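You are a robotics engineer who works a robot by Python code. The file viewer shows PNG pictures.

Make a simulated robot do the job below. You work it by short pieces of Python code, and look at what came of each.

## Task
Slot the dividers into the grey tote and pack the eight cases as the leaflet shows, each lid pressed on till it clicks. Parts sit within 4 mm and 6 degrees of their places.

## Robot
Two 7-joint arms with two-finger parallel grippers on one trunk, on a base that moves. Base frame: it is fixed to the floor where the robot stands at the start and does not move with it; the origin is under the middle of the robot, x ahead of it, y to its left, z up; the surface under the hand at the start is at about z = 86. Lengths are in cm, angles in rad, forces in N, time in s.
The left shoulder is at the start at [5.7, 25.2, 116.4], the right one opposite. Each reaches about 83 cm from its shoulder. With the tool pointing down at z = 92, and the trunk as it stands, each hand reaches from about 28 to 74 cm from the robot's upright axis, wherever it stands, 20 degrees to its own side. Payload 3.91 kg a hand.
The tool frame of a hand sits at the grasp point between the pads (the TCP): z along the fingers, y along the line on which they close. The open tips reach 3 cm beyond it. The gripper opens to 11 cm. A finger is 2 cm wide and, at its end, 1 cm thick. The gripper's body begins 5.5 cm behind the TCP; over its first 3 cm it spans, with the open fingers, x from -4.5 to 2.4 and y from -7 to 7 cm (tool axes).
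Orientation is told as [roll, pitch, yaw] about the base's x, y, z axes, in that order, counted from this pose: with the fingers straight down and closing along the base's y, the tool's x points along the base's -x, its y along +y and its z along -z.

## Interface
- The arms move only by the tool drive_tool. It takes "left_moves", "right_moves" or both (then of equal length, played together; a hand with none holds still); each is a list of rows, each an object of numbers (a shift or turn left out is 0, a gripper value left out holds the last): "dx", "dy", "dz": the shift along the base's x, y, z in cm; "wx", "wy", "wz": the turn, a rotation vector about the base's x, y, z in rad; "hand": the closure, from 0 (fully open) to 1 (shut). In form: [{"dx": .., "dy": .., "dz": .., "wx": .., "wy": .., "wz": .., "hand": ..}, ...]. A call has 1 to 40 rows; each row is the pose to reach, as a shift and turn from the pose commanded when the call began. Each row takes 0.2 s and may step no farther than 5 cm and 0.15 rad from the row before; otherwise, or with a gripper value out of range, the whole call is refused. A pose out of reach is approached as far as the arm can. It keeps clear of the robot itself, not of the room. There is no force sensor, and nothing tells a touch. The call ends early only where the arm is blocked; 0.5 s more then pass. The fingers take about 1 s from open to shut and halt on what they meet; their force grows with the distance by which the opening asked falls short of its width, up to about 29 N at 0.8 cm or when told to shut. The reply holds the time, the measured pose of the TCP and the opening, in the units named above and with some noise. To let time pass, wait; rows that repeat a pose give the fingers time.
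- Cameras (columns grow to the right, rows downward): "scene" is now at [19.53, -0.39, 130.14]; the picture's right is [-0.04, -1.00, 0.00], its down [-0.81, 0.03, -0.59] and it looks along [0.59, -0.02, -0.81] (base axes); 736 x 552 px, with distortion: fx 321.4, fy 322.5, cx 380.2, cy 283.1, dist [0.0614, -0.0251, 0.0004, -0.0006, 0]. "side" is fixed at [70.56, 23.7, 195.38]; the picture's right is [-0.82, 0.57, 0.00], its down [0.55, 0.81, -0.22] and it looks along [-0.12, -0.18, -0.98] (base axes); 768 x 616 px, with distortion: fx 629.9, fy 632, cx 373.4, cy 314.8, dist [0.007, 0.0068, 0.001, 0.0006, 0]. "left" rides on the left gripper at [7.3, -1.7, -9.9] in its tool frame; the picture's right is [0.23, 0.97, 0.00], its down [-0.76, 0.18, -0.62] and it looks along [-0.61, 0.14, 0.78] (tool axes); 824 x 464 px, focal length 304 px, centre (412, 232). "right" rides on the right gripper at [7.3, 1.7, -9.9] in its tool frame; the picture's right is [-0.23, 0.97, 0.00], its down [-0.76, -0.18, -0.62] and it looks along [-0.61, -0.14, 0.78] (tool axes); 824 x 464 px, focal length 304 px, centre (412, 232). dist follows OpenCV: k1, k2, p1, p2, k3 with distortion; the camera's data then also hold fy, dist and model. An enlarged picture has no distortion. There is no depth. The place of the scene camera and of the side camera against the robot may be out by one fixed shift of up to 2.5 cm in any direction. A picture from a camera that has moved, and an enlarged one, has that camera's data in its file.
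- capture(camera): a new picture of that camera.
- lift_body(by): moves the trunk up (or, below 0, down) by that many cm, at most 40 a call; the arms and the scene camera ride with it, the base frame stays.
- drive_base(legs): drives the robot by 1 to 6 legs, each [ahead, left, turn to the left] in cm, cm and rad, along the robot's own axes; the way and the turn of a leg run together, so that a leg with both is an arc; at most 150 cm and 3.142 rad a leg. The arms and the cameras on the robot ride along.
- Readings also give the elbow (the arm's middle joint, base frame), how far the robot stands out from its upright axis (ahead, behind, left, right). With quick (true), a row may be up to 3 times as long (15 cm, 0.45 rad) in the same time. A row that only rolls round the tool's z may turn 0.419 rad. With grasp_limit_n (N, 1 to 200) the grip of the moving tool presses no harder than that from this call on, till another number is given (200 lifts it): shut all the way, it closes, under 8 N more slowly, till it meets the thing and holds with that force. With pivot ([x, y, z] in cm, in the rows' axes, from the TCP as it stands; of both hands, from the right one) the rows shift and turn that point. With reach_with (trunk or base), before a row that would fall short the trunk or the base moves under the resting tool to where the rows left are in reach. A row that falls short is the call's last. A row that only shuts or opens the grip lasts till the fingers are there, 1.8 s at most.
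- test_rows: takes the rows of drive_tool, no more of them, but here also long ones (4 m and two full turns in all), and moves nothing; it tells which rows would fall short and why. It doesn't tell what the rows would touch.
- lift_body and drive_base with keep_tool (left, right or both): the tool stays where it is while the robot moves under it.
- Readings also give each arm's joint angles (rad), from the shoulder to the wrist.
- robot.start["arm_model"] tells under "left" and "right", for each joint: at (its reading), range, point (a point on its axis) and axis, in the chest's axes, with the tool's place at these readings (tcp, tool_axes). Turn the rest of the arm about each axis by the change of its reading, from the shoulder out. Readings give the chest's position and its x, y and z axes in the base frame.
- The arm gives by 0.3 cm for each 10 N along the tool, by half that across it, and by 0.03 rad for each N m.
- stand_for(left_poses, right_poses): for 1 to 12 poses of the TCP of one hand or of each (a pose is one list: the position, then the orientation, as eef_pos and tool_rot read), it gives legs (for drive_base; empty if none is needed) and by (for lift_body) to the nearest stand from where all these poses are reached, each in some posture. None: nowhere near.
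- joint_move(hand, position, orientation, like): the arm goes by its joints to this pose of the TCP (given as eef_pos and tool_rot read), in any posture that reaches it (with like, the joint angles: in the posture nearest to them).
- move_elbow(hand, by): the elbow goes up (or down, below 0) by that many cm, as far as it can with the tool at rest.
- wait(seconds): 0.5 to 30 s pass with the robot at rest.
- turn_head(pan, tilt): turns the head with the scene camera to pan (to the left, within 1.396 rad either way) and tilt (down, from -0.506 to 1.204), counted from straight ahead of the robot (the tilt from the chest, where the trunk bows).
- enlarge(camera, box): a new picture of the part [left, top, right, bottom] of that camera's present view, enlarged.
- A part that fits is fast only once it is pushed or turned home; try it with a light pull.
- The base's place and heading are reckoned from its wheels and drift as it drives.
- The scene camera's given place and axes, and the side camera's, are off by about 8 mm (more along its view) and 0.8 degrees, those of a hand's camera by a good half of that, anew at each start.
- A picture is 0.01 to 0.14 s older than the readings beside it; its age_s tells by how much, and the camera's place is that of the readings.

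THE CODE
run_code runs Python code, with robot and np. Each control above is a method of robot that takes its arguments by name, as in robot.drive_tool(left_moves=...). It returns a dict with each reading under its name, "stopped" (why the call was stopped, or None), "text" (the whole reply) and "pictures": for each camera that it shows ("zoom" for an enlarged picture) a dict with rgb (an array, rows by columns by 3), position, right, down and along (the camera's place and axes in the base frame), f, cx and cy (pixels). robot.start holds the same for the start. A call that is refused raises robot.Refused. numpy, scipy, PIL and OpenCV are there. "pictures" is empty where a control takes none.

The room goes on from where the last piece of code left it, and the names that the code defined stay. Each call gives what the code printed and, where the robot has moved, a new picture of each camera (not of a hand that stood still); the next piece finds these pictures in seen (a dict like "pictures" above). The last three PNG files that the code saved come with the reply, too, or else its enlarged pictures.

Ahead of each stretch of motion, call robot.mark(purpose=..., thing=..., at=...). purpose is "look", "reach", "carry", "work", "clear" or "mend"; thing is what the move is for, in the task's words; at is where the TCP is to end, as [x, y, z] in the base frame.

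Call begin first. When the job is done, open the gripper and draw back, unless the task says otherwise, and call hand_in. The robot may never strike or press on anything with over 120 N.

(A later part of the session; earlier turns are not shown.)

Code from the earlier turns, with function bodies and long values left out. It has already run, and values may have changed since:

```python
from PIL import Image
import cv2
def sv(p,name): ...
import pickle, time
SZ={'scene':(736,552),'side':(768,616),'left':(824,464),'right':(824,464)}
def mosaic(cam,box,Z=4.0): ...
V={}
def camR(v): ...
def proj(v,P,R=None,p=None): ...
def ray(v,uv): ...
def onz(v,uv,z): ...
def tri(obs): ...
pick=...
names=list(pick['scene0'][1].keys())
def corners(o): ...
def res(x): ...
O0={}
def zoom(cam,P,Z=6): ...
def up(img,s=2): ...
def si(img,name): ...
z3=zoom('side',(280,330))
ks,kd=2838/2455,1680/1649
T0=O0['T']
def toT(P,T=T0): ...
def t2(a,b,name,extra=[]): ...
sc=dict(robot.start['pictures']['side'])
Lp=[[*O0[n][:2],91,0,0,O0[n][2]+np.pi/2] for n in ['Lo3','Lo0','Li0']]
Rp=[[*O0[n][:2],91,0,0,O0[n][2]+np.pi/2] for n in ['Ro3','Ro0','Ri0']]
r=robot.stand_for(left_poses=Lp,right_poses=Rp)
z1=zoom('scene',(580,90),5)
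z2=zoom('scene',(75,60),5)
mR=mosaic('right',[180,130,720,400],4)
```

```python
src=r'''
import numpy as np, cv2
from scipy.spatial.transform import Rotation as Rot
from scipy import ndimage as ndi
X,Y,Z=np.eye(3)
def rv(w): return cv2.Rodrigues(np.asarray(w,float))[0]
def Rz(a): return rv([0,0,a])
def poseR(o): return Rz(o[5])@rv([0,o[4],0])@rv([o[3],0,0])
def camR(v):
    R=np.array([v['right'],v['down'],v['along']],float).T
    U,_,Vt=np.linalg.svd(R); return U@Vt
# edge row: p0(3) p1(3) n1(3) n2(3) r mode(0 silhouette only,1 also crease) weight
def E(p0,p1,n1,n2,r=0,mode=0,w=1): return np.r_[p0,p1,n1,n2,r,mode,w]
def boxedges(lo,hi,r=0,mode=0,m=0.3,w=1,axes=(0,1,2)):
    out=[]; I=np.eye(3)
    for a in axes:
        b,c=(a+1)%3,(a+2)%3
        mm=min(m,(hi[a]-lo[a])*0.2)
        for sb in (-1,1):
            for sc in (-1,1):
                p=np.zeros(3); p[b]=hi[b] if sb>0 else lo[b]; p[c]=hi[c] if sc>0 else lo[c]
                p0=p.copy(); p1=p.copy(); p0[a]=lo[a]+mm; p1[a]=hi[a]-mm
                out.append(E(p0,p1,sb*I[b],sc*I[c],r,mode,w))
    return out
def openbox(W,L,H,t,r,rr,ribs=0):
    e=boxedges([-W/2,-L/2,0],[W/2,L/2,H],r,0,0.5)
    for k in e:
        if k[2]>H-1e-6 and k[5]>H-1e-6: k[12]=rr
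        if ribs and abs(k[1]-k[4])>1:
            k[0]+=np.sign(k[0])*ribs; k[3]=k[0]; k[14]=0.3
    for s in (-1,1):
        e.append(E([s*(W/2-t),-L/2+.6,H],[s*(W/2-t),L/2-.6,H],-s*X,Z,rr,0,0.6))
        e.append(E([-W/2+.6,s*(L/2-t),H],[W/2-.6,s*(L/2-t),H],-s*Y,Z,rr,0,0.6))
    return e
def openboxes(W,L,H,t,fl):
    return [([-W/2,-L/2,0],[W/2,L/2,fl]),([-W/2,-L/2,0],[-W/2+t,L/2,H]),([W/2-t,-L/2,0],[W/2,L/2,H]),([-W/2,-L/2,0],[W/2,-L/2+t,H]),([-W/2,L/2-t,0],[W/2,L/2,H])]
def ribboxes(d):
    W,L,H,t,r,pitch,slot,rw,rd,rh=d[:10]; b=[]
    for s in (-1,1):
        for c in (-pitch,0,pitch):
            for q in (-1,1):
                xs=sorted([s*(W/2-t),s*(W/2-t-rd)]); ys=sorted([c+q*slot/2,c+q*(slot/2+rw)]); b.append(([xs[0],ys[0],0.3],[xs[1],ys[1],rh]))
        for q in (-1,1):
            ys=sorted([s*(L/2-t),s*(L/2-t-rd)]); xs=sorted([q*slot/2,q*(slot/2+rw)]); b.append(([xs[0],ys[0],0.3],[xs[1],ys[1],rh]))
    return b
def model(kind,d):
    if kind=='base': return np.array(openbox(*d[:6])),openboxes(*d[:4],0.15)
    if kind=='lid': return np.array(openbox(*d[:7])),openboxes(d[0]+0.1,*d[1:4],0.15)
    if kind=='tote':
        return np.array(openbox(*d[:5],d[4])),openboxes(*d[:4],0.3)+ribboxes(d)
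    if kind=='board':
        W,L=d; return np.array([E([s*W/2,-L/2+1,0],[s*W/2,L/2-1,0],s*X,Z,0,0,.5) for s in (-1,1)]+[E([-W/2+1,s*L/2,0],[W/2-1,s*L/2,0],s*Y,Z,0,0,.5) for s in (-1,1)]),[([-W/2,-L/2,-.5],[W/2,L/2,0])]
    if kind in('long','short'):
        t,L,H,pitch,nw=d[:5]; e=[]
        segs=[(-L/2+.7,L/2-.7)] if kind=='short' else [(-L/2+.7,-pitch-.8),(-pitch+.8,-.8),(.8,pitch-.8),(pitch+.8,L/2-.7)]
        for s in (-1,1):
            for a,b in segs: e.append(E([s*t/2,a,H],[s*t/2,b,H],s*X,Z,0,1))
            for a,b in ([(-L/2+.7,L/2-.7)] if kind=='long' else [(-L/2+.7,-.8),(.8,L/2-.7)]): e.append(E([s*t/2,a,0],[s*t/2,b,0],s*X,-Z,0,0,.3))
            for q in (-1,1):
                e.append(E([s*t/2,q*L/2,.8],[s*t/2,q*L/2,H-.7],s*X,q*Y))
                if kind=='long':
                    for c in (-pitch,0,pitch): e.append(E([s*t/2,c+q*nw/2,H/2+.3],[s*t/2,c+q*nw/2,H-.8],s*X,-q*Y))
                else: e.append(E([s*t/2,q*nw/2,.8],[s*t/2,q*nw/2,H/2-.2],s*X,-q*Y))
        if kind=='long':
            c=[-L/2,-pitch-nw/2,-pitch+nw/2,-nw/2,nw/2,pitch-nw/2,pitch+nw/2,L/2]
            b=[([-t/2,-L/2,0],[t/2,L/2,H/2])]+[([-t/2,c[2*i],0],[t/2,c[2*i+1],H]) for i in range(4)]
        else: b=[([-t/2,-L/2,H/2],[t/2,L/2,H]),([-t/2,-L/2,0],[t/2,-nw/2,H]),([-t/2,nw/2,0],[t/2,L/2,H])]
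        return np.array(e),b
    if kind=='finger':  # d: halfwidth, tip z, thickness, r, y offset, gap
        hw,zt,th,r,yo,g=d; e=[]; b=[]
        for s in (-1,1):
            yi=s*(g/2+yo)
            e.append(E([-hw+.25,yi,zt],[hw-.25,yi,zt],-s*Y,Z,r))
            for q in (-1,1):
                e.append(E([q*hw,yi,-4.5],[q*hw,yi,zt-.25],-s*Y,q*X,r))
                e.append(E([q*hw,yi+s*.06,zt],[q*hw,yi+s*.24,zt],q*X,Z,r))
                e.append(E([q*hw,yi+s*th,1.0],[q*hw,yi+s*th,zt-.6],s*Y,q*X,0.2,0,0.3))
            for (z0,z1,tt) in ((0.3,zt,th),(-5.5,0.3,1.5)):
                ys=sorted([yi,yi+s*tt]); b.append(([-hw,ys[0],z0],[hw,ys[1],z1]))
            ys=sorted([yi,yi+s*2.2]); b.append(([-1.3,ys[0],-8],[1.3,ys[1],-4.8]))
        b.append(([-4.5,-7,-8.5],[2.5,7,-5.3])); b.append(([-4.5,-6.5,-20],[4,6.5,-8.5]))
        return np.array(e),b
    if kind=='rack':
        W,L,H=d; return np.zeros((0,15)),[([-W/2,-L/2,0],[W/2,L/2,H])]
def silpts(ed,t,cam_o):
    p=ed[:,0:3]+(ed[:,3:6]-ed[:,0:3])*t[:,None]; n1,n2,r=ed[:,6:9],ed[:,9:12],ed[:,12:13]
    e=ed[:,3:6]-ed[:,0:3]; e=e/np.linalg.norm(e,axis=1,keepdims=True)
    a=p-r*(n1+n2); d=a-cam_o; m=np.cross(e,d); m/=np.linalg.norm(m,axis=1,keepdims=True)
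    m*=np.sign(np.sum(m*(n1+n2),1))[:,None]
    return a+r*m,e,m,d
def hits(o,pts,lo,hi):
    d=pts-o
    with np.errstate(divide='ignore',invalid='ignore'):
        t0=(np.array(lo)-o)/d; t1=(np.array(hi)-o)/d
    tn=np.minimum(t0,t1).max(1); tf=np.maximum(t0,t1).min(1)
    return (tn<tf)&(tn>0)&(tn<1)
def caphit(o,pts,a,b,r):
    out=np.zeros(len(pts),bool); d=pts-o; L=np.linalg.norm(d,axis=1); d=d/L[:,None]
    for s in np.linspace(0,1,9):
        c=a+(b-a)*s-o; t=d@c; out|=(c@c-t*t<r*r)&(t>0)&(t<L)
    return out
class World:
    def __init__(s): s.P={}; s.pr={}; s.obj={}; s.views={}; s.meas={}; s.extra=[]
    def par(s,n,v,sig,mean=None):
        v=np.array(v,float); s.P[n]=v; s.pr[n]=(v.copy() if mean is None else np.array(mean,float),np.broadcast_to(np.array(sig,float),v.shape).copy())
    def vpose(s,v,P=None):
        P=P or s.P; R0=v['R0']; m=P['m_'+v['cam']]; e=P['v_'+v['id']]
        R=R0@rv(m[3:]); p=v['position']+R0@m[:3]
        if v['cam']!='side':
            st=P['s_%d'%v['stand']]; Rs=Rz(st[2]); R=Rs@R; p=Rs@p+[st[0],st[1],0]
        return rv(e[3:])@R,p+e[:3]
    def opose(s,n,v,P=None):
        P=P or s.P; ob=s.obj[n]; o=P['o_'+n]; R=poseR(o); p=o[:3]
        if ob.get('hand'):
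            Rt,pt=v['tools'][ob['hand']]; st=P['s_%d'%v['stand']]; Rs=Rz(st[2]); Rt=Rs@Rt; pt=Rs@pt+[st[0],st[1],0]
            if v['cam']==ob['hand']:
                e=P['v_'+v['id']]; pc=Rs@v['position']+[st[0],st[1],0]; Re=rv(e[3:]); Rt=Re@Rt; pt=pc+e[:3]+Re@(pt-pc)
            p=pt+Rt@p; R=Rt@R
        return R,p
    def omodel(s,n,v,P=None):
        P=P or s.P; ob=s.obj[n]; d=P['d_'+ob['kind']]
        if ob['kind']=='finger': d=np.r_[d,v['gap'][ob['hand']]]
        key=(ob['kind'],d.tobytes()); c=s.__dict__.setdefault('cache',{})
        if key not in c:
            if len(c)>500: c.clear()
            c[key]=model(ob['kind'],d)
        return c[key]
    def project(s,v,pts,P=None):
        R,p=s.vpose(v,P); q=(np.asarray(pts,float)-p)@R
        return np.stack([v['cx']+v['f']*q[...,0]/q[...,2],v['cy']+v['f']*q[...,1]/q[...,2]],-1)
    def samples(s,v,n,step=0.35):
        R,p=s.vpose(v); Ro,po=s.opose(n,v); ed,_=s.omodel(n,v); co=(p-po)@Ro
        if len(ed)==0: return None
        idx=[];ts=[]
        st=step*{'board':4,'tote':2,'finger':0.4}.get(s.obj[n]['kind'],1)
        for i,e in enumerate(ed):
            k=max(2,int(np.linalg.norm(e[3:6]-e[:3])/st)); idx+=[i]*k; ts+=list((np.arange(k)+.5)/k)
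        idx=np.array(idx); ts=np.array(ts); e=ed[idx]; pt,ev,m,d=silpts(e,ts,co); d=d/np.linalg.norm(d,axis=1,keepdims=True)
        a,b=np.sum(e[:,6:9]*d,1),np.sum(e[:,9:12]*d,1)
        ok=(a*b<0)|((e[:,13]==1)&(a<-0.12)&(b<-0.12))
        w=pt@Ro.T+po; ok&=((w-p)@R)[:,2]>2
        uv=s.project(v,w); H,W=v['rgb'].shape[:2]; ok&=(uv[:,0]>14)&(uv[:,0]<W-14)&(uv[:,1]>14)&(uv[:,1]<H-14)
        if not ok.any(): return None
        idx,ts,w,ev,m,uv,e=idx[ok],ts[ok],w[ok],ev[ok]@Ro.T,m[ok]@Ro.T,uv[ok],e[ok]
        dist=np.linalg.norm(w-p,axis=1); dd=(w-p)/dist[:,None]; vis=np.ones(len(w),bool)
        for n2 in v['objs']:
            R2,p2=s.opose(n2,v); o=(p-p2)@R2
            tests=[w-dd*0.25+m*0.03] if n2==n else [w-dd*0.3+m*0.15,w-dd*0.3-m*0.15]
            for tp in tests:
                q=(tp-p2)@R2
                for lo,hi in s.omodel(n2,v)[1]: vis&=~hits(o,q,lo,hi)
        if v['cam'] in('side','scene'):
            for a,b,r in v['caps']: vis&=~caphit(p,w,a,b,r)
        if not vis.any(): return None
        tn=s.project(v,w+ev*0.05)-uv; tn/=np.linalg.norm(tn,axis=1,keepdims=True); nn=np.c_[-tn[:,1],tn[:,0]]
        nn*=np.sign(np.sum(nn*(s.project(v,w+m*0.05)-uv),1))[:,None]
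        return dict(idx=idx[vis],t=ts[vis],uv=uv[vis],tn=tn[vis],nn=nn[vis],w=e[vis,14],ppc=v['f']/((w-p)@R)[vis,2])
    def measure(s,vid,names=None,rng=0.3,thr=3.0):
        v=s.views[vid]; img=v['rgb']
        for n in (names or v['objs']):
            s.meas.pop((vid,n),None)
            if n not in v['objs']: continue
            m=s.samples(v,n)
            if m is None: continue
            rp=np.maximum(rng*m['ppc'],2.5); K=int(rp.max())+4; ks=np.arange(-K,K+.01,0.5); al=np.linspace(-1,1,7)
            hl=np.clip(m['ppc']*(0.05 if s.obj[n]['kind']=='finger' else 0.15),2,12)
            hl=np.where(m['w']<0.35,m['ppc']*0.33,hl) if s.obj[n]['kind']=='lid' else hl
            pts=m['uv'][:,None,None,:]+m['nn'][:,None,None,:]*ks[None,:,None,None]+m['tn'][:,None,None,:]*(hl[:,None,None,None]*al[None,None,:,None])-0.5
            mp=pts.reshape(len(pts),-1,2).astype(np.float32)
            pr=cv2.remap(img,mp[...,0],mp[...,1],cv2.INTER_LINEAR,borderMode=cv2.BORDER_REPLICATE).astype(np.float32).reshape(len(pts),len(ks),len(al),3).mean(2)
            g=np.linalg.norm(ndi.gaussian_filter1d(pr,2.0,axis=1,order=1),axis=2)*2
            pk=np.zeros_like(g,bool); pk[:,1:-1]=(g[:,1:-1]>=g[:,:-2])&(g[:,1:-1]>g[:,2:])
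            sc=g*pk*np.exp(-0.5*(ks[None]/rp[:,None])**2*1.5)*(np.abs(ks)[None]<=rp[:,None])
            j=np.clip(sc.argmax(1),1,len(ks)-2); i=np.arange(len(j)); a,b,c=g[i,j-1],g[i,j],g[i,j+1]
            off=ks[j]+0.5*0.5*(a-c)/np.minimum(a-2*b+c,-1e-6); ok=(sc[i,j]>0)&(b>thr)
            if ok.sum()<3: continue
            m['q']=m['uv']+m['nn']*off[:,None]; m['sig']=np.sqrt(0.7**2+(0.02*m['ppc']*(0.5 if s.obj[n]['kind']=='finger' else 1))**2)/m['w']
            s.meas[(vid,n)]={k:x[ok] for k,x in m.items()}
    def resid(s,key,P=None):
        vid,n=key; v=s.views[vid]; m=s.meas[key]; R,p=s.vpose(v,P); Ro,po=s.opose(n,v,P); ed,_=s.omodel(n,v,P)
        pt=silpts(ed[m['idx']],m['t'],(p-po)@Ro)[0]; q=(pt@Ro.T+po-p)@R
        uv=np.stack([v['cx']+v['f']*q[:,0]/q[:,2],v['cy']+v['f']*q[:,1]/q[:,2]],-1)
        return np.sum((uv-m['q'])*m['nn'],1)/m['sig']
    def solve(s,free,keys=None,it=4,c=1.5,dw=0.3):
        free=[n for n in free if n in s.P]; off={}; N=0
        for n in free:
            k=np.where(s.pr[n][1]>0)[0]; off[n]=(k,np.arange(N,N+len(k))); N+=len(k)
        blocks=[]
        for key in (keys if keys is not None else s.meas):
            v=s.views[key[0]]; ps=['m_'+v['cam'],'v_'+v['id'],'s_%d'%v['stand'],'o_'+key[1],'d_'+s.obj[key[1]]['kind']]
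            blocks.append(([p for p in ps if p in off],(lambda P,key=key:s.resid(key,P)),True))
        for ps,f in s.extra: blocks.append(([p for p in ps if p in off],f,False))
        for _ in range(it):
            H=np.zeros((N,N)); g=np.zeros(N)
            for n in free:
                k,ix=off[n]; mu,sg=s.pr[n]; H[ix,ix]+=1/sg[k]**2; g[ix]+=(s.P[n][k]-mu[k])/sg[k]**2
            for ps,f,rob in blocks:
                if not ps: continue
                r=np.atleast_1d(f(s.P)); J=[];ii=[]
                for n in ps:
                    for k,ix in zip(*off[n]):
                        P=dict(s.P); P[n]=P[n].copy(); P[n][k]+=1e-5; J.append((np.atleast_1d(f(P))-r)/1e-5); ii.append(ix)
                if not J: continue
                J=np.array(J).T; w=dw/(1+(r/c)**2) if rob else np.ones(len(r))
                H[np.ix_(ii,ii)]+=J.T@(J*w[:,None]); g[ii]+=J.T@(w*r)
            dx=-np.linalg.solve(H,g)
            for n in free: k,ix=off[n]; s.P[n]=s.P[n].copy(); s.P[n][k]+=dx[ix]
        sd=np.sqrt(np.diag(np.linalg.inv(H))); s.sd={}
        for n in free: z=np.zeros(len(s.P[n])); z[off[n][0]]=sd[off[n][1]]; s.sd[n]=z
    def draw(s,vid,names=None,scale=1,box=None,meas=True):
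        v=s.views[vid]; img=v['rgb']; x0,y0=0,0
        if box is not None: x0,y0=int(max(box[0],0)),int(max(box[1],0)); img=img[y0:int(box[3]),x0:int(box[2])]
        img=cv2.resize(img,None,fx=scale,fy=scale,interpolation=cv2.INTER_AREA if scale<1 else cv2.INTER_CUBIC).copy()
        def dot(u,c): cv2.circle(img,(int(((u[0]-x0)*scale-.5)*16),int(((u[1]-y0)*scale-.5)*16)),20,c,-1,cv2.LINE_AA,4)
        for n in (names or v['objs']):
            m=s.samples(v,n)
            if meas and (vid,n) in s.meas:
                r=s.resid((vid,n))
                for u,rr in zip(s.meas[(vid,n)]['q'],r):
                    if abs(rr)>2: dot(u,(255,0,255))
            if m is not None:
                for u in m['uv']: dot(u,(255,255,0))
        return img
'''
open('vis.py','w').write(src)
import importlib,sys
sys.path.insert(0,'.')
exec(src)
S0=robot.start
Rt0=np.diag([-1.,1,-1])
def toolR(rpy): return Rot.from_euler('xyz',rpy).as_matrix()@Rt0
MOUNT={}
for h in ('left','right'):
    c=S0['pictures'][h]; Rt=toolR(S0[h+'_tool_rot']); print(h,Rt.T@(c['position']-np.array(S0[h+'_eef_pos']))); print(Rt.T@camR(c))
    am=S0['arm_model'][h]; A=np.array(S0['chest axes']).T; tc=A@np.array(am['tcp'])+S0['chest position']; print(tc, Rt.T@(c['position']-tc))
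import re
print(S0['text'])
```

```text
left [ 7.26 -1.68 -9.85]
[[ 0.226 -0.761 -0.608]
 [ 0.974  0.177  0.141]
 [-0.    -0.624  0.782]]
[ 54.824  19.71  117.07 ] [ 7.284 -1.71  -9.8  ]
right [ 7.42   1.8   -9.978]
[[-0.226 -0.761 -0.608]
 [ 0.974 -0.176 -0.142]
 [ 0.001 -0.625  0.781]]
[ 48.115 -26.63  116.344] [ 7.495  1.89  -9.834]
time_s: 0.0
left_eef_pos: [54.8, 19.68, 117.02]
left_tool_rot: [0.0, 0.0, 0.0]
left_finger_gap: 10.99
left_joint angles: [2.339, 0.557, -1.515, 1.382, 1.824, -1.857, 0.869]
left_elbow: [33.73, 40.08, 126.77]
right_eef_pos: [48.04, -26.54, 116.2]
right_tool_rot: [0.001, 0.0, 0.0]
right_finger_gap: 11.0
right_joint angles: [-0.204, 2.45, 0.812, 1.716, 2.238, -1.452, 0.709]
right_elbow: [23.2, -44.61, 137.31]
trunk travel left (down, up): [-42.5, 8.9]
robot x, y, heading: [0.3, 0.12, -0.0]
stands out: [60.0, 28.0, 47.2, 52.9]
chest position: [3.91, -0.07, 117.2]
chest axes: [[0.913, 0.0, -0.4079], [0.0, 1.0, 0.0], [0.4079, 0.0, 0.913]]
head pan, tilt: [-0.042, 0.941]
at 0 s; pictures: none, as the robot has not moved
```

```python
def nomR(s):
    r=np.array([0.226*s,0.974,0]); r/=np.linalg.norm(r); a=np.array([-0.608,0.141*s,0.7813]); a-=r*(a@r); a/=np.linalg.norm(a); return np.array([r,np.cross(a,r),a]).T
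MOUNT={'left':(nomR(1),np.array([7.33,-1.72,-9.9])),'right':(nomR(-1),np.array([7.33,1.72,-9.9]))}
def tool_from_cam(h,c):
    Rm,tm=MOUNT[h]; Rt=camR(c)@Rm.T; return Rt,np.array(c['position'])-Rt@tm
W=World()
for c,sp,sr in (('scene',2,0.02),('side',2,0.02),('left',0.4,0.008),('right',0.4,0.008)): W.par('m_'+c,np.zeros(6),[sp]*3+[sr]*3)
W.par('s_0',[0,0,0],0)
W.par('d_base',[6.3,10.05,3.1,0.2,0.12,0.07],[.2,.2,.4,.1,.03,.02])
W.par('d_lid',[6.55,10.5,2.5,0.15,0.12,0.06,0.1],[.2,.2,.4,.1,.03,.02,.05])
W.par('d_tote',[23.75,32.6,4.8,0.3,0.13,7.95,0.4,0.26,0.3,4.3],[.3,.3,.3,.1,.02,0,0,0,0,0])
W.par('d_board',[41.7,89.8],1)
W.par('d_long',[0.3,31.7,4.6,7.95,0.4],[.05,.3,.3,.2,.1]); W.par('d_short',[0.3,23.0,4.6,0,0.4],[.05,.3,.3,0,.1])
W.par('d_finger',[1.0,3.0,1.0,0.05,0.0],[.05,.05,.05,.02,.03])
W.par('d_rack',[11.8,15.2,1.4],0)
ZB=86.65
info={'Li0':('base','blue',0),'Li1':('base','blue',1),'Li2':('base','red',0),'Li3':('base','red',0),'Lo0':('base','red',1),'Lo1':('base','red',0),'Lo2':('base','blue',0),'Lo3':('base','blue',0),
'Ri0':('lid','red',1),'Ri1':('lid','red',1),'Ri2':('lid','blue',1),'Ri3':('lid','blue',0),'Ro0':('lid','blue',1),'Ro1':('lid','blue',1),'Ro2':('lid','red',0),'Ro3':('lid','red',1)}
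FLAT=[5,5,5,0,0,1]
def on_board(n):
    def f(P):
        o=P['o_'+n]; k=W.obj[n]['kind']; z=o[2]-(P['d_'+k][2] if abs(o[3])>2 else 0)
        return (z-P['o_board'][2])/0.01
    return (['o_'+n,'d_'+W.obj[n]['kind'],'o_board'],f)
W.obj['board']=dict(kind='board'); W.par('o_board',[*O0['Bd'][:2],ZB,0,0,O0['Bd'][2]],FLAT)
W.obj['tote']=dict(kind='tote'); W.par('o_tote',[*O0['T'][:2],ZB,0,0,O0['T'][2]],FLAT); W.extra.append(on_board('tote'))
for n,(k,col,inv) in info.items():
    W.obj[n]=dict(kind=k); W.par('o_'+n,[*O0[n][:2],ZB+(W.P['d_'+k][2] if inv else 0),np.pi*inv,0,O0[n][2]+(np.pi/2 if n=='Ri1' else 0)],FLAT); W.extra.append(on_board(n))
def fromT(u,v,T=T0): c,s=np.cos(T[2]),np.sin(T[2]); return [T[0]+c*u-s*v,T[1]+s*u+c*v]
for n,k,u in (('DL','long',26.1),('D3','short',22.7),('D2','short',19.35),('D1','short',16.0)):
    W.obj[n]=dict(kind=k); W.par('o_'+n,[*fromT(u,0.07),ZB+0.3,0,0,T0[2]],[5,5,5,0,0.03,1])
W.obj['rack']=dict(kind='rack'); W.par('o_rack',[*fromT(21.05,0.07),ZB,0,0,T0[2]],0)
for h in ('left','right'): W.obj['f'+h]=dict(kind='finger',hand=h); W.par('o_f'+h,np.zeros(6),[.05,.05,.05,.001,.001,.001])
def caps_from(rd,tools):
    caps=[]; A=np.array(rd['chest axes']).T
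    for h,s in (('left',1),('right',-1)):
        Rt,pt=tools[h]; wr=pt-Rt[:,2]*19; el=np.array(rd[h+'_elbow']); sh=np.array(rd['chest position'])+A@[2,25.2*s,0]
        caps+=[(pt-Rt[:,2]*13,wr,7.0),(wr,el,7.5),(el,sh,8),(pt+Rt@[7,0,-11],pt+Rt@[-7,0,-11],3)]
    return caps
def addview(vid,pic,rd,tools,objs,stand):
    v={k:pic[k] for k in ('cam','rgb','f','cx','cy','right','down','along')}; v['position']=np.array(pic['position'],float)
    v.update(id=vid,R0=camR(pic),tools=tools,gap={h:rd[h+'_finger_gap'] for h in tools},caps=caps_from(rd,tools),objs=list(objs),stand=stand)
    W.views[vid]=v; W.par('v_'+vid,np.zeros(6),0 if v['cam']=='side' else [.02]*3+[.0005]*3)
tools0={h:tool_from_cam(h,S0['pictures'][h]) for h in ('left','right')}
for k in ['scene0','side0','left0','right0']: addview(k,V[k],S0,tools0,W.obj.keys(),0)
# first: points only, with the right grouping
def ptblock(k,n):
    ps=pick[k][1][n]; sc=pick[k][0]; nm={'T':'tote','Bd':'board'}.get(n,n); kd_=W.obj[nm]['kind']
    def f(P):
        o=P['o_'+nm]; d=P['d_'+kd_]; dx,dy=d[0]-0.08,d[1]-0.08; a=o[5]
        if n=='Ri1': dx,dy,a=dy,dx,a-np.pi/2
        z=o[2] if (abs(o[3])>2 or nm=='board') else o[2]+d[2]
        uv=W.project(W.views[k],corners([o[0],o[1],a,dx,dy,z-0.03]),P)
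        return np.concatenate([(u-np.array(b)*sc)/2 for u,b in zip(uv,ps) if b])
    return (['m_'+W.views[k]['cam'],'o_'+nm,'d_'+kd_],f)
keep=list(W.extra); W.extra=keep+[ptblock(k,n) for k in pick for n in pick[k][1]]
W.solve(list(W.P),it=5); print(np.sqrt(np.mean(np.concatenate([f(W.P) for _,f in W.extra[len(keep):]])**2))*2)
def show(ns):
    for n in ns: print(n,W.P[n],W.sd.get(n))
show([n for n in W.P if n[0] in 'md']+['o_board','o_tote'])
W.extra=keep
si(W.draw('scene0',scale=0.7),'a.png')
```

```text
1.7237160228875454
m_scene [ 1.179  0.902 -1.263 -0.016  0.003  0.004] [0.318 0.308 0.291 0.001 0.003 0.004]
m_side [ 0.438 -1.253  0.064 -0.003 -0.001 -0.003] [0.43  0.387 0.468 0.002 0.003 0.005]
m_left [-0.006  0.194  0.337  0.005  0.001 -0.01 ] [0.299 0.299 0.282 0.003 0.004 0.004]
m_right [-0.081 -0.139 -0.215  0.007 -0.006  0.   ] [0.298 0.302 0.285 0.004 0.003 0.004]
d_base [ 6.33  10.054  2.844  0.2    0.12   0.07 ] [0.035 0.053 0.083 0.1   0.03  0.02 ]
d_lid [ 6.606 10.559  2.214  0.15   0.12   0.06   0.1  ] [0.037 0.055 0.093 0.1   0.03  0.02  0.05 ]
d_tote [23.717 32.667  4.458  0.3    0.13   7.95   0.4    0.26   0.3    4.3  ] [0.124 0.162 0.095 0.1   0.02  0.    0.    0.    0.    0.   ]
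d_board [41.619 89.378] [0.215 0.436]
d_long [ 0.3  31.7   4.6   7.95  0.4 ] [0.05 0.3  0.3  0.2  0.1 ]
d_short [ 0.3 23.   4.6  0.   0.4] [0.05 0.3  0.3  0.   0.1 ]
d_finger [1.   3.   1.   0.05 0.  ] [0.05 0.05 0.05 0.02 0.03]
d_rack [11.8 15.2  1.4] [0. 0. 0.]
o_board [56.584  0.078 87.067  0.     0.    -0.289] [0.297 0.298 0.339 0.    0.    0.005]
o_tote [49.01   2.247 87.067  0.     0.    -0.29 ] [0.29  0.286 0.339 0.    0.    0.005]
at 0 s; pictures: a.png
```

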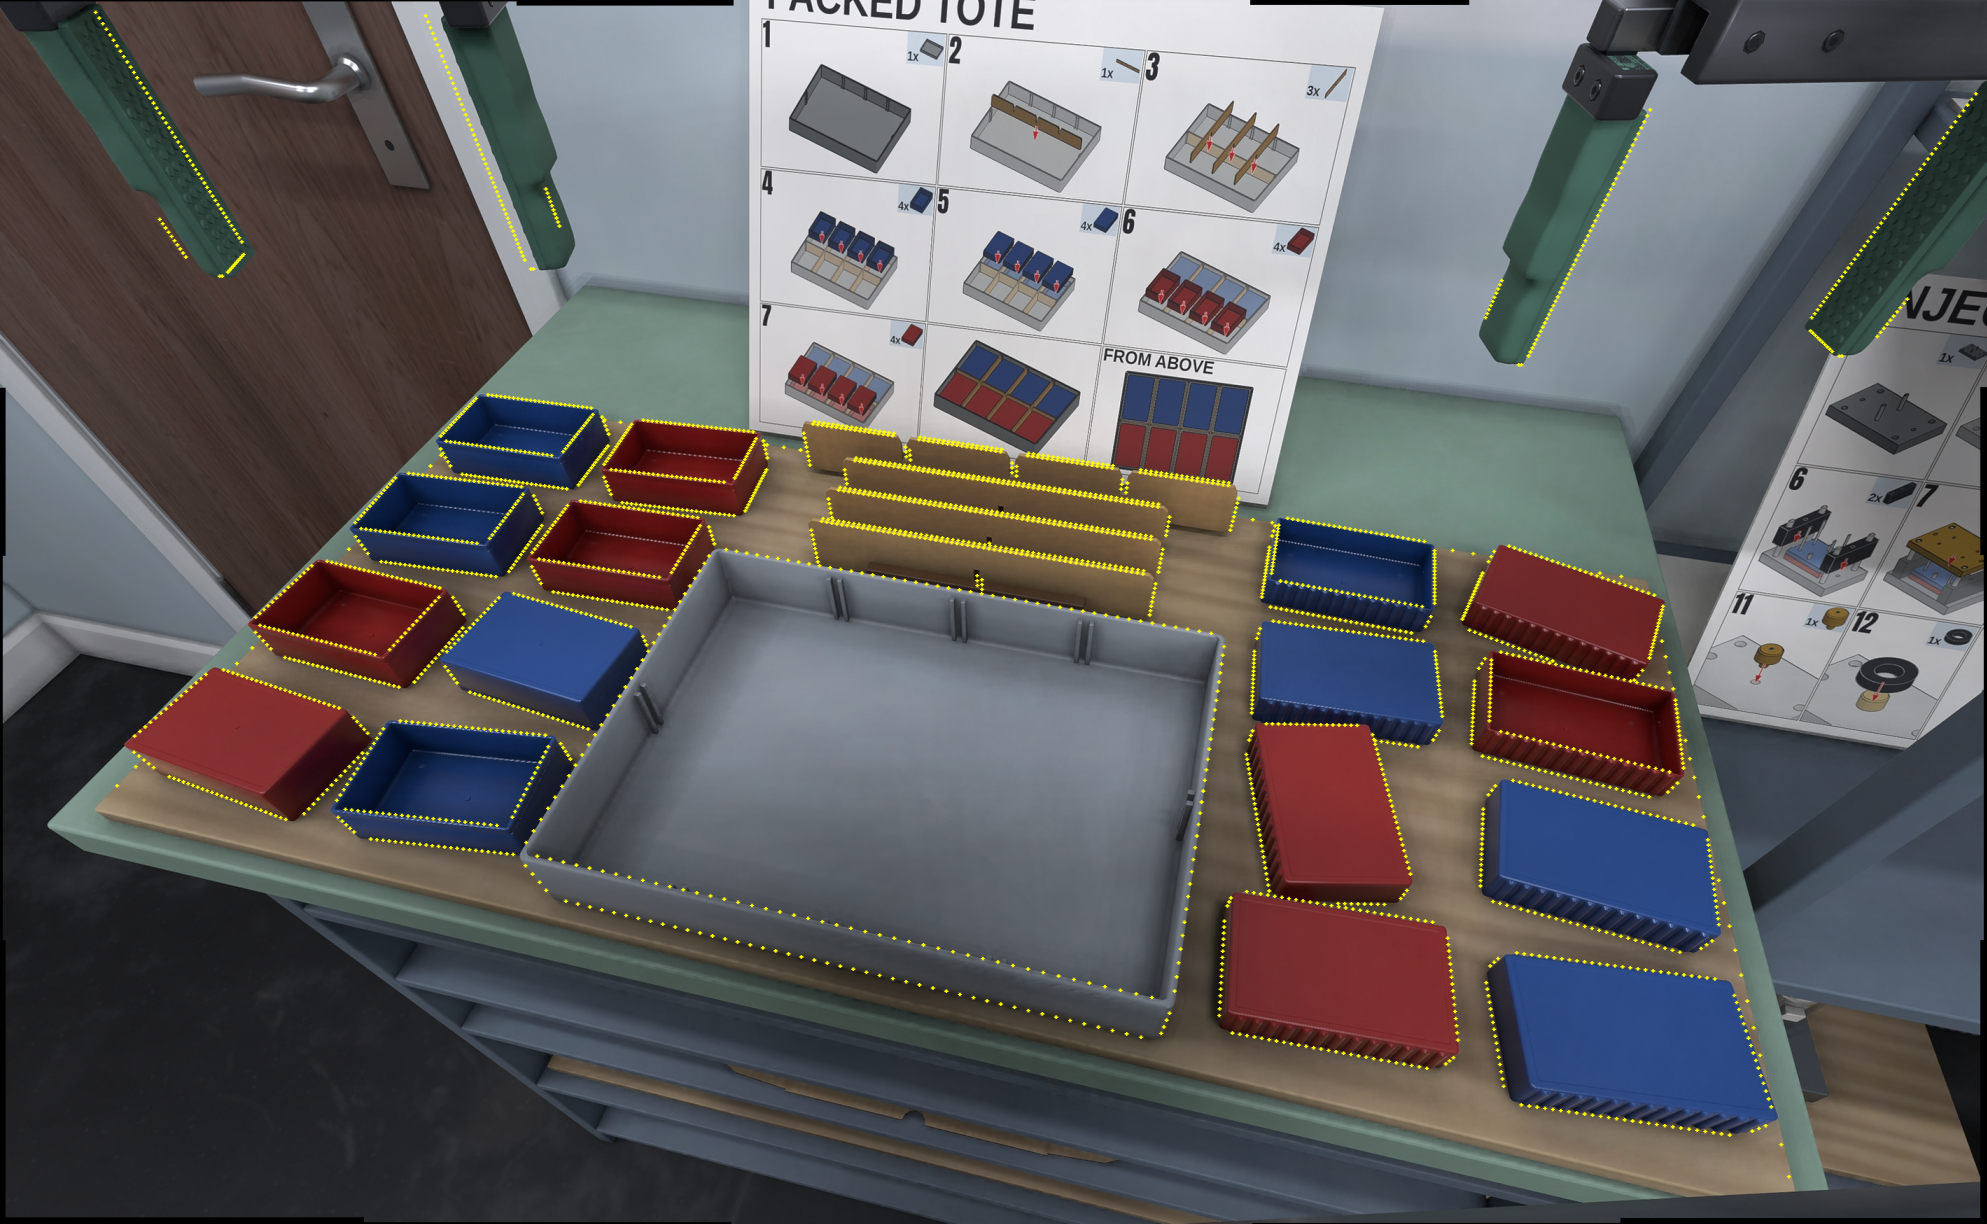

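```python
def fpt(k,h,sx,sy,uv,sc=1):
    def f(P):
        v=W.views[k]; R,p=W.opose('f'+h,v,P); return (W.project(v,p+R@[sx*0.98,sy*5.5,2.98],P)-np.array(uv)*sc)/2
    return (['m_'+W.views[k]['cam']],f)
fp=[fpt('scene0','left',1,1,(293,341),ks),fpt('scene0','left',-1,1,(314,311),ks),fpt('scene0','left',1,-1,(667,331),ks),fpt('scene0','right',1,1,(1884,447),ks),fpt('scene0','right',1,-1,(2268,438),ks),fpt('scene0','right',-1,-1,(2231,406),ks),
fpt('right0','right',1,1,(1043,467)),fpt('right0','right',-1,1,(1043,580)),fpt('right0','right',1,-1,(367,607)),fpt('right0','right',-1,-1,(416,692)),
fpt('left0','left',1,-1,(855,417)),fpt('left0','left',-1,-1,(857,535)),fpt('left0','left',1,1,(1577,582)),fpt('left0','left',-1,1,(1524,672))]
W.extra=keep+fp+[ptblock(k,n) for k in pick for n in pick[k][1]]
W.solve(list(W.P),it=5); print([f(W.P)*2 for _,f in fp])
show([n for n in W.P if n[0] in 'm']+['o_board','o_tote'])
Tn=W.P['o_tote'][[0,1,5]]
for n,u in (('DL',26.1),('D3',22.7),('D2',19.35),('D1',16.0)): W.P['o_'+n][[0,1,2,5]]=[*fromT(u,0.07,Tn),W.P['o_board'][2]+0.3,Tn[2]]
W.P['o_rack'][[0,1,2,5]]=[*fromT(21.05,0.07,Tn),W.P['o_board'][2],Tn[2]]
W.extra=keep
t=time.time()
for rng in (0.5,0.3,0.15,0.12):
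    for k in W.views: W.measure(k,rng=rng)
    W.solve(list(W.P),it=2)
    print(rng,{k:round(float(np.median(np.abs(np.concatenate([W.resid(q) for q in W.meas if q[0]==k])))),2) for k in W.views},time.time()-t)
show([n for n in W.P if n[0] in 'md']+['o_board','o_tote','o_fleft','o_fright','o_DL','o_D1','o_D2','o_D3'])
si(W.draw('scene0',scale=0.7),'a.png')
```

```text
[array([-2.697, -1.229]), array([ 4.755, -2.905]), array([-4.005,  0.571]), array([3.435, 2.931]), array([1.672, 1.638]), array([-0.101, -3.712]), array([-0.667,  0.012]), array([-0.462, -3.103]), array([ 1.808, -0.723]), array([1.198, 3.383]), array([1.501, 0.082]), array([1.9  , 2.684]), array([-1.91 , -5.125]), array([-1.335,  1.141])]
m_scene [ 0.923  1.02  -1.501 -0.016  0.004  0.004] [0.083 0.05  0.032 0.001 0.001 0.001]
m_side [ 0.672 -0.695 -0.503 -0.001 -0.002 -0.002] [0.286 0.236 0.167 0.002 0.003 0.001]
m_left [ 0.26   0.043  0.504  0.001  0.003 -0.009] [0.037 0.037 0.036 0.002 0.002 0.001]
m_right [ 0.049 -0.374 -0.39   0.002 -0.008 -0.001] [0.028 0.043 0.036 0.002 0.001 0.001]
o_board [56.62   0.263 86.855  0.     0.    -0.289] [0.081 0.055 0.107 0.    0.    0.001]
o_tote [48.994  2.496 86.855  0.     0.    -0.29 ] [0.064 0.036 0.107 0.    0.    0.002]
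0.5 {'scene0': 0.42, 'side0': 0.49, 'left0': 0.67, 'right0': 0.44} 4.911665678024292
0.3 {'scene0': 0.28, 'side0': 0.37, 'left0': 0.39, 'right0': 0.29} 10.23099398612976
0.15 {'scene0': 0.22, 'side0': 0.28, 'left0': 0.29, 'right0': 0.26} 15.383382558822632
0.12 {'scene0': 0.21, 'side0': 0.27, 'left0': 0.27, 'right0': 0.24} 19.930145978927612
m_scene [ 0.798  1.098 -1.476 -0.012  0.006  0.005] [0.049 0.057 0.073 0.001 0.001 0.001]
m_side [ 0.814 -0.346 -0.317  0.003 -0.003 -0.002] [0.083 0.089 0.14  0.001 0.001 0.001]
m_left [ 0.311 -0.034  0.314 -0.001  0.001 -0.011] [0.048 0.053 0.057 0.001 0.001 0.001]
m_right [ 0.107 -0.243 -0.514  0.003 -0.009 -0.   ] [0.049 0.052 0.059 0.001 0.001 0.001]
d_base [6.326 9.986 2.844 0.124 0.077 0.061] [0.011 0.017 0.015 0.007 0.014 0.016]
d_lid [ 6.617 10.594  2.194  0.123  0.124  0.066  0.031] [0.024 0.018 0.022 0.014 0.021 0.017 0.013]
d_tote [23.957 32.768  4.417  0.356  0.156  7.95   0.4    0.26   0.3    4.3  ] [0.037 0.049 0.023 0.013 0.019 0.    0.    0.    0.    0.   ]
d_board [41.821 89.636] [0.067 0.133]
d_long [ 0.011 31.876  4.122  8.094  0.299] [0.008 0.053 0.056 0.023 0.033]
d_short [ 0.005 23.089  3.937  0.     0.373] [0.005 0.038 0.061 0.    0.029]
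d_finger [0.983 3.001 1.053 0.058 0.044] [0.008 0.049 0.015 0.019 0.01 ]
d_rack [11.8 15.2  1.4] [0. 0. 0.]
o_board [56.587  0.164 87.113  0.     0.    -0.29 ] [0.045 0.043 0.075 0.    0.    0.001]
o_tote [48.974  2.451 87.119  0.     0.    -0.29 ] [0.04  0.038 0.075 0.    0.    0.001]
o_fleft [ 0.083 -0.02  -0.013  0.    -0.     0.001] [0.042 0.047 0.037 0.001 0.001 0.001]
o_fright [-0.091  0.011  0.014 -0.    -0.     0.001] [0.042 0.047 0.037 0.001 0.001 0.001]
o_DL [73.958 -4.988 87.48   0.     0.064 -0.29 ] [0.06  0.043 0.092 0.    0.007 0.001]
o_D1 [64.132 -2.082 87.654  0.     0.089 -0.29 ] [0.051 0.041 0.095 0.    0.006 0.001]
o_D2 [67.408 -3.052 87.653  0.     0.082 -0.29 ] [0.053 0.042 0.095 0.    0.007 0.001]
o_D3 [70.642 -4.005 87.661  0.     0.086 -0.29 ] [0.058 0.043 0.096 0.    0.008 0.001]
at 0 s; pictures: a.png
```

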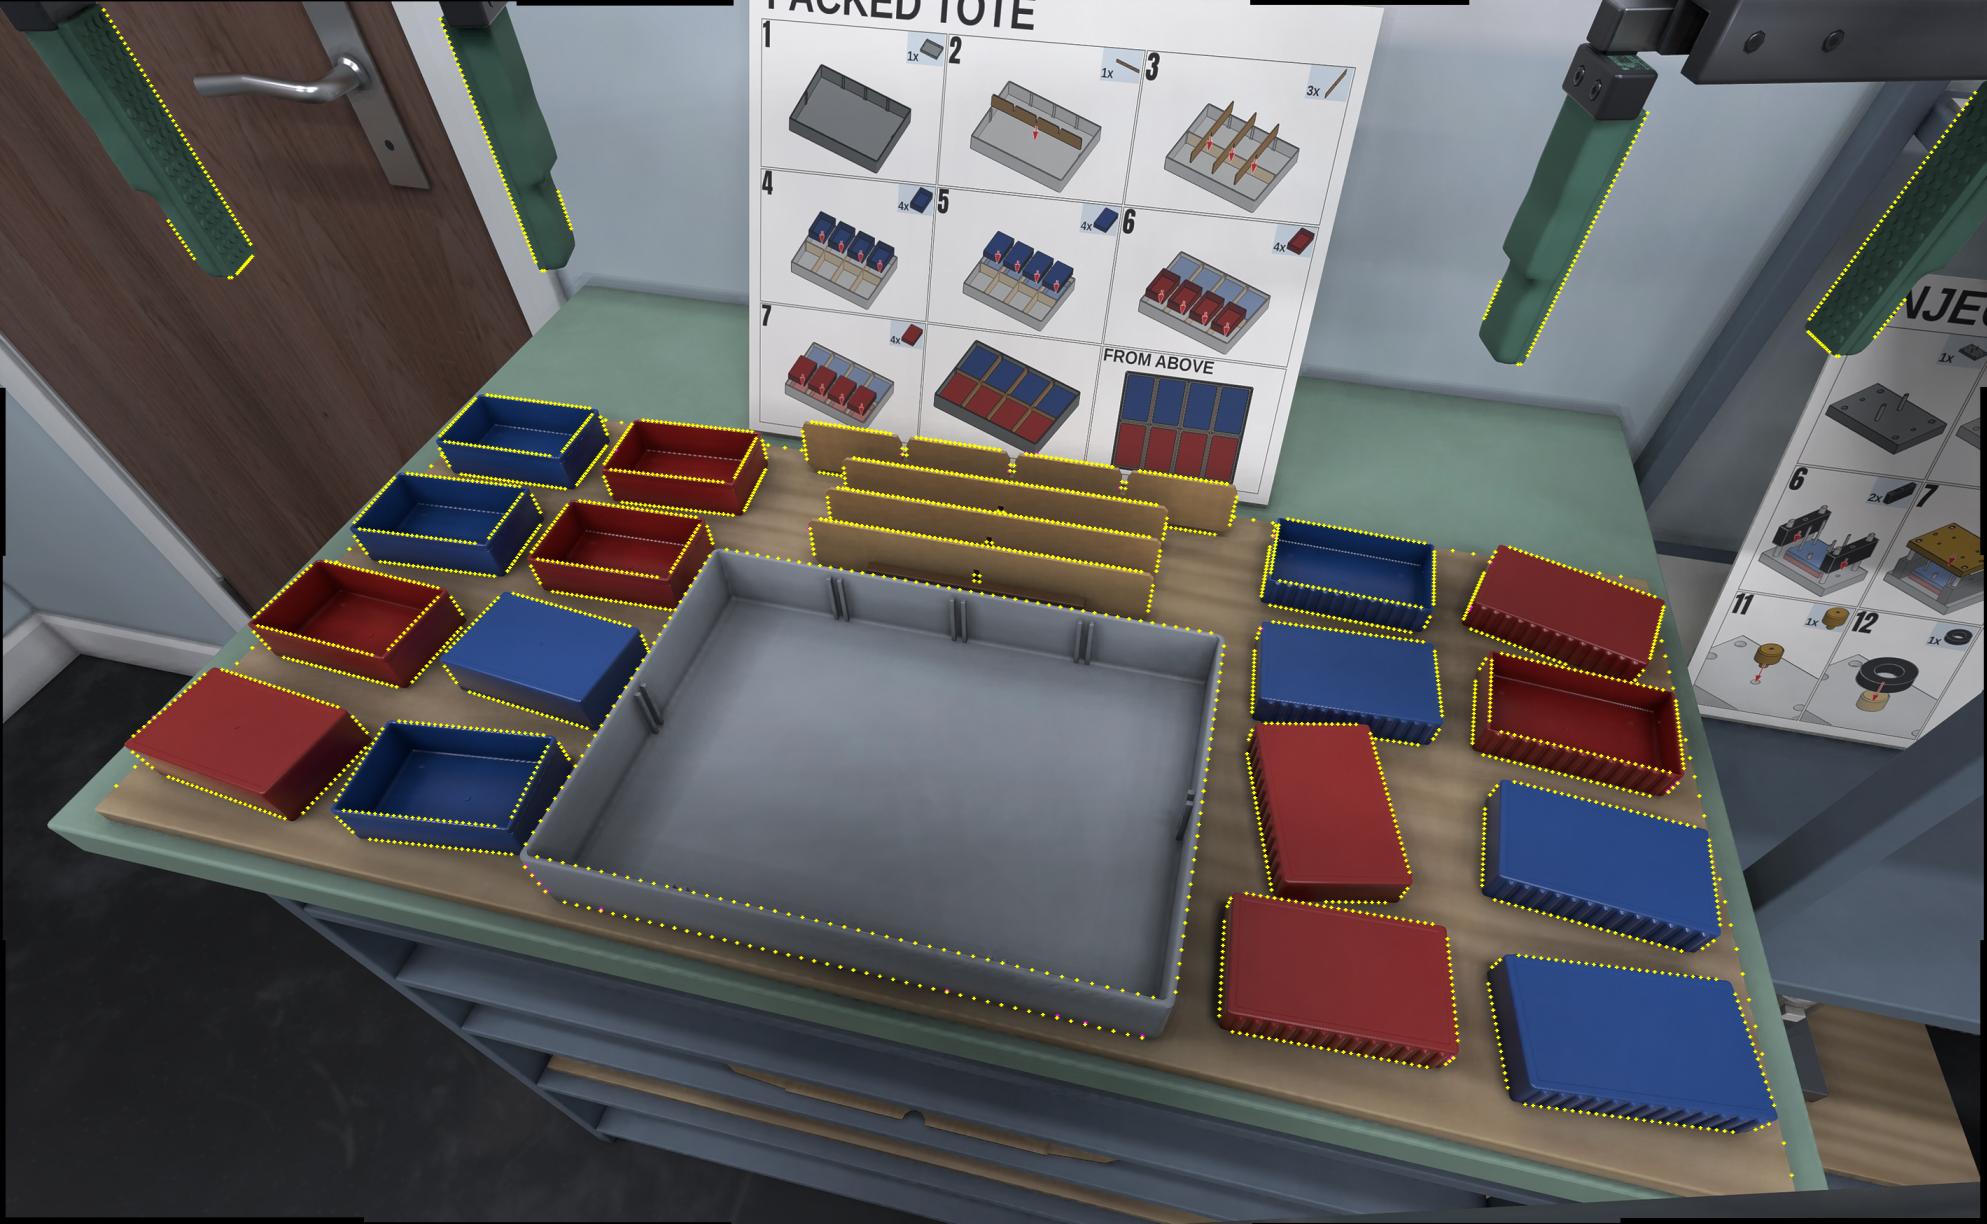

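```python
src=src.replace("""        if not vis.any(): return None
""","""        if not vis.any(): return None
        m=np.where(e[:,13:14]==1,e[:,6:9]@Ro.T,m)
""").replace("w=e[vis,14],","w=e[vis,14],mode=e[vis,13],").replace("""            pk=np.zeros_like(g,bool)""","""            if m['mode'].any(): g=np.where(m['mode'][:,None]==1,np.maximum(-ndi.gaussian_filter1d(pr[...,0]-0.4*pr[...,2],2.0,axis=1,order=1)*4,0),g)
            pk=np.zeros_like(g,bool)""")
exec(src); W.__class__=World
W.par('d_long',[0.3,31.8,4.1,8.09,0.4],[.02,.3,.3,.2,.05]); W.par('d_short',[0.3,23.0,4.1,0,0.4],[.02,.3,.3,0,.05])
for n in ('DL','D1','D2','D3'):
    o=W.P['o_'+n]; top=o[:3]+poseR(o)@[0,0,4.0]; W.par('o_'+n,[top[0],top[1],87.4,0,0,o[5]],[5,5,5,0,0.02,1])
for rng in (0.3,0.2,0.12):
    for k in W.views: W.measure(k,rng=rng,names=['DL','D1','D2','D3'])
    W.solve(list(W.P),it=2)
show([n for n in W.P if n[0] in 'md']+['o_board','o_tote','o_fleft','o_fright','o_DL','o_D1','o_D2','o_D3'])
for i in range(3):
    r=robot.wait(seconds=0.5)
    for h in ('left','right'):
        c=robot.capture(camera=h)['pictures'][h]; print(h,r[h+'_eef_pos'],r[h+'_tool_rot'],r[h+'_finger_gap'],c['position'],np.round(c['along'],4)*1000,r[h+'_joint angles'])
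    c=robot.capture(camera='scene')['pictures']['scene']; print(c['position'],c['along']*1000,r['chest position'],r['time_s'])
```

```text
m_scene [ 0.803  1.098 -1.478 -0.012  0.006  0.005] [0.049 0.057 0.073 0.001 0.001 0.001]
m_side [ 0.771 -0.4   -0.348  0.003 -0.003 -0.002] [0.083 0.089 0.14  0.001 0.001 0.001]
m_left [ 0.312 -0.026  0.299 -0.001  0.001 -0.011] [0.048 0.053 0.057 0.001 0.001 0.001]
m_right [ 0.104 -0.242 -0.51   0.003 -0.009 -0.   ] [0.049 0.052 0.059 0.001 0.001 0.001]
d_base [6.331 9.993 2.844 0.127 0.081 0.064] [0.011 0.017 0.015 0.007 0.014 0.016]
d_lid [ 6.619 10.593  2.195  0.128  0.131  0.067  0.03 ] [0.024 0.018 0.022 0.013 0.021 0.017 0.013]
d_tote [23.957 32.766  4.417  0.354  0.156  7.95   0.4    0.26   0.3    4.3  ] [0.037 0.049 0.023 0.013 0.019 0.    0.    0.    0.    0.   ]
d_board [41.831 89.64 ] [0.067 0.133]
d_long [ 0.305 31.798  4.086  8.072  0.403] [0.009 0.053 0.058 0.022 0.028]
d_short [ 0.309 23.037  4.1    0.     0.402] [0.005 0.037 0.072 0.    0.027]
d_finger [0.984 3.001 1.052 0.058 0.045] [0.008 0.049 0.015 0.019 0.01 ]
d_rack [11.8 15.2  1.4] [0. 0. 0.]
o_board [56.587  0.184 87.116  0.     0.    -0.29 ] [0.045 0.043 0.074 0.    0.    0.001]
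o_tote [48.972  2.459 87.122  0.     0.    -0.29 ] [0.04  0.038 0.075 0.    0.    0.001]
o_fleft [ 0.087 -0.019 -0.021  0.    -0.     0.001] [0.042 0.047 0.037 0.001 0.001 0.001]
o_fright [-0.095  0.009  0.022 -0.    -0.     0.001] [0.042 0.047 0.037 0.001 0.001 0.001]
o_DL [74.105 -5.042 87.469  0.    -0.007 -0.29 ] [0.059 0.043 0.093 0.    0.006 0.001]
o_D1 [64.385 -2.149 87.458  0.    -0.015 -0.29 ] [0.05  0.041 0.102 0.    0.005 0.001]
o_D2 [67.683 -3.135 87.463  0.    -0.028 -0.29 ] [0.054 0.042 0.102 0.    0.006 0.001]
o_D3 [70.878 -4.079 87.466  0.    -0.013 -0.29 ] [0.056 0.042 0.103 0.    0.006 0.001]
left [54.79, 19.68, 117.02] [0.0, 0.0, 0.0] 10.99 [ 47.54  17.99 126.87] [ 607.8  141.4 -781.4] [2.339, 0.557, -1.515, 1.382, 1.824, -1.857, 0.869]
right [48.04, -26.54, 116.2] [0.001, 0.001, 0.0] 11.0 [ 40.61 -24.75 126.18] [ 608.1 -141.5 -781.2] [-0.204, 2.45, 0.812, 1.716, 2.238, -1.454, 0.709]
[ 19.53  -0.39 130.14] [ 588.4  -24.7 -808.2] [3.91, -0.07, 117.2] 0.5
left [54.8, 19.68, 117.02] [0.0, 0.0, 0.0] 10.99 [ 47.54  17.99 126.87] [ 607.7  141.4 -781.5] [2.339, 0.557, -1.515, 1.382, 1.824, -1.857, 0.869]
right [48.04, -26.54, 116.2] [0.001, 0.0, 0.0] 11.0 [ 40.62 -24.75 126.18] [ 608.2 -141.6 -781.1] [-0.204, 2.45, 0.812, 1.716, 2.238, -1.452, 0.709]
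[ 19.53  -0.39 130.14] [ 588.4  -24.7 -808.2] [3.91, -0.07, 117.2] 1.0
left [54.8, 19.68, 117.02] [0.0, 0.0, 0.0] 10.99 [ 47.54  18.   126.87] [ 607.7  141.4 -781.5] [2.339, 0.557, -1.515, 1.382, 1.824, -1.857, 0.869]
right [48.04, -26.54, 116.2] [0.001, 0.0, 0.0] 11.0 [ 40.62 -24.75 126.18] [ 608.2 -141.5 -781.1] [-0.204, 2.45, 0.812, 1.716, 2.238, -1.452, 0.709]
[ 19.53  -0.39 130.14] [ 588.4  -24.7 -808.2] [3.91, -0.07, 117.2] 1.5
at 2 s; pictures: scene, side
```

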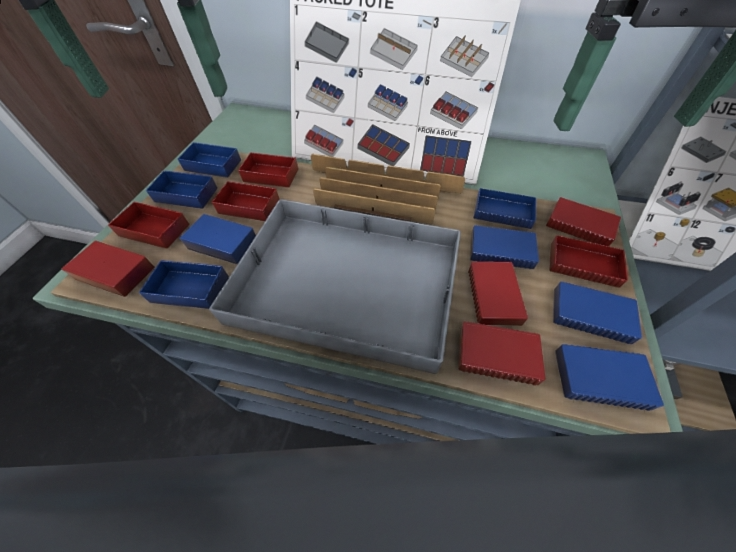

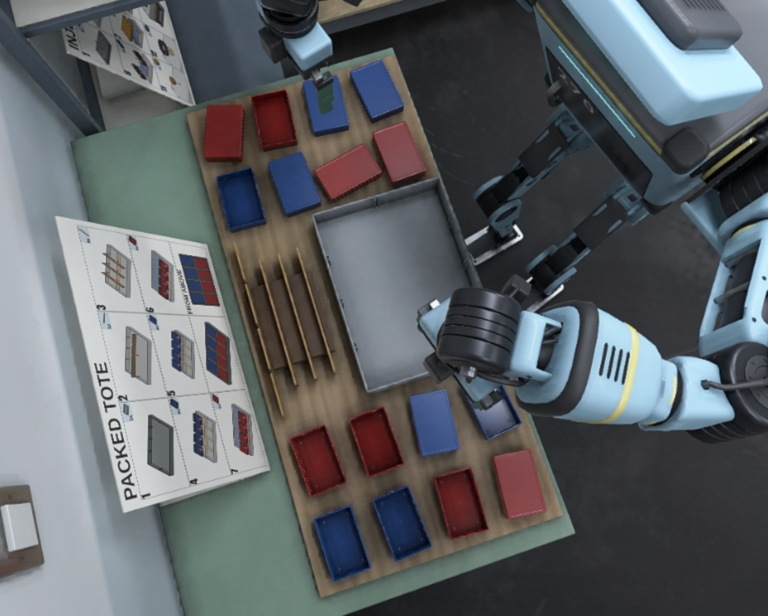

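```python
def rowof(dp,dR,hand=None):
    w=Rot.from_matrix(dR).as_rotvec(); d=dict(dx=float(dp[0]),dy=float(dp[1]),dz=float(dp[2]),wx=float(w[0]),wy=float(w[1]),wz=float(w[2]))
    if hand is not None: d['hand']=float(np.clip(hand,0,1))
    return d
def Rd(yaw): return Rz(yaw)@Rt0
Rx=lambda a: rv([a,0,0])
RD=r
def test(h,poses):
    p0=np.array(RD[h+'_eef_pos']); R0=toolR(RD[h+'_tool_rot'])
    out=robot.test_rows(**{h+'_moves':[rowof(np.array(p)-p0,R@R0.T) for p,R in poses]}); return out['text']
U=41.3
for h,s in (('left',1),('right',-1)):
    Y9=Rd(-s*np.pi/2)
    print(h,test(h,[([U+22.9,s*37.7,101],Y9),([U+22.9,s*37.7,91],Y9),([U+22.9,s*37.7,101],Y9),([U+5.8,-s*12,101],Rd(0)),([U+5.8,-s*12,91],Rd(0)),([U-7.2,s*37.7,101],Y9),([U-7.2,s*37.7,91],Y9),([U-7.2,s*24,101],Y9),([U-7.2,s*24,91],Y9),([U-5.8,s*12,101],Rd(0)),([U-5.8,-s*12,101],Rd(0)),([U-5.8,-s*12,91],Rd(0))]))
    print(h,test(h,[([U+26,0,103],Y9),([U+26,0,92],Y9),([U+26,0,103],Y9),([U,0,103],Y9),([U,0,92],Y9)]))
    print(h,'ho',test(h,[([U+2.8,s*24,101],Y9),([48,s*8,110],Rx(-s*np.pi/2)@Y9),([48,s*2,110],Rx(-s*np.pi/2)@Y9),([48,s*8,110],Rx(-s*np.pi/2)@Y9),([U+5.8,s*4,101],Rd(0))]))
    print(h,'ho2',test(h,[([U+2.8,s*24,101],Y9),([48,s*8,110],Rx(-s*np.pi/2)@Rd(0)),([48,s*2,110],Rx(-s*np.pi/2)@Rd(0)),([48,s*8,110],Rx(-s*np.pi/2)@Rd(0)),([U+5.8,s*4,101],Rd(0))]))
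lc=S0['pictures']['left']; print([onz(lc,np.array([715.,140]),0),onz(lc,np.array([823.,200]),30),onz(lc,np.array([823.,60]),10)])
```

```text
left every row is in reach
left left hand would fall short: row 1, 2, 3 (row 1: the arm is stretched; short by 4.0 cm and 0.227 rad; another posture of the arm reaches the last pose; with reach_with the robot looks for a place from which the rows are in reach)
left ho every row is in reach
left ho2 every row is in reach
right right hand would fall short: row 4, 5, 6, 11, 12 (row 4: joint 2 at its end (1 is at the shoulder); short by 34.3 cm and 1.012 rad; another posture of the arm reaches the last pose; with reach_with the robot looks for a place from which the rows are in reach)
right right hand would fall short: row 1, 2, 3, 4, 5 (row 1: joint 2 at its end (1 is at the shoulder); short by 24.5 cm and 1.082 rad; another posture of the arm reaches the last pose; with reach_with the robot looks for a place from which the rows are in reach)
right ho right hand would fall short: row 2, 3, 4, 5 (row 2: joint 1, 5 at its end (1 is at the shoulder); short by 2.2 cm and 0.227 rad; another posture of the arm reaches the last pose; with reach_with the robot looks for a place from which the rows are in reach)
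right ho2 right hand would fall short: row 2, 3, 4, 5 (row 2: joint 1, 5 at its end (1 is at the shoulder); short by 2.4 cm and 0.297 rad; another posture of the arm reaches the last pose; with reach_with the robot looks for a place from which the rows are in reach)
[array([ 67.428, 156.366,   0.   ]), array([ 72.911, 182.535,  30.   ]), array([ 34.301, 157.872,  10.   ])]
at 2 s; pictures: scene, side
```

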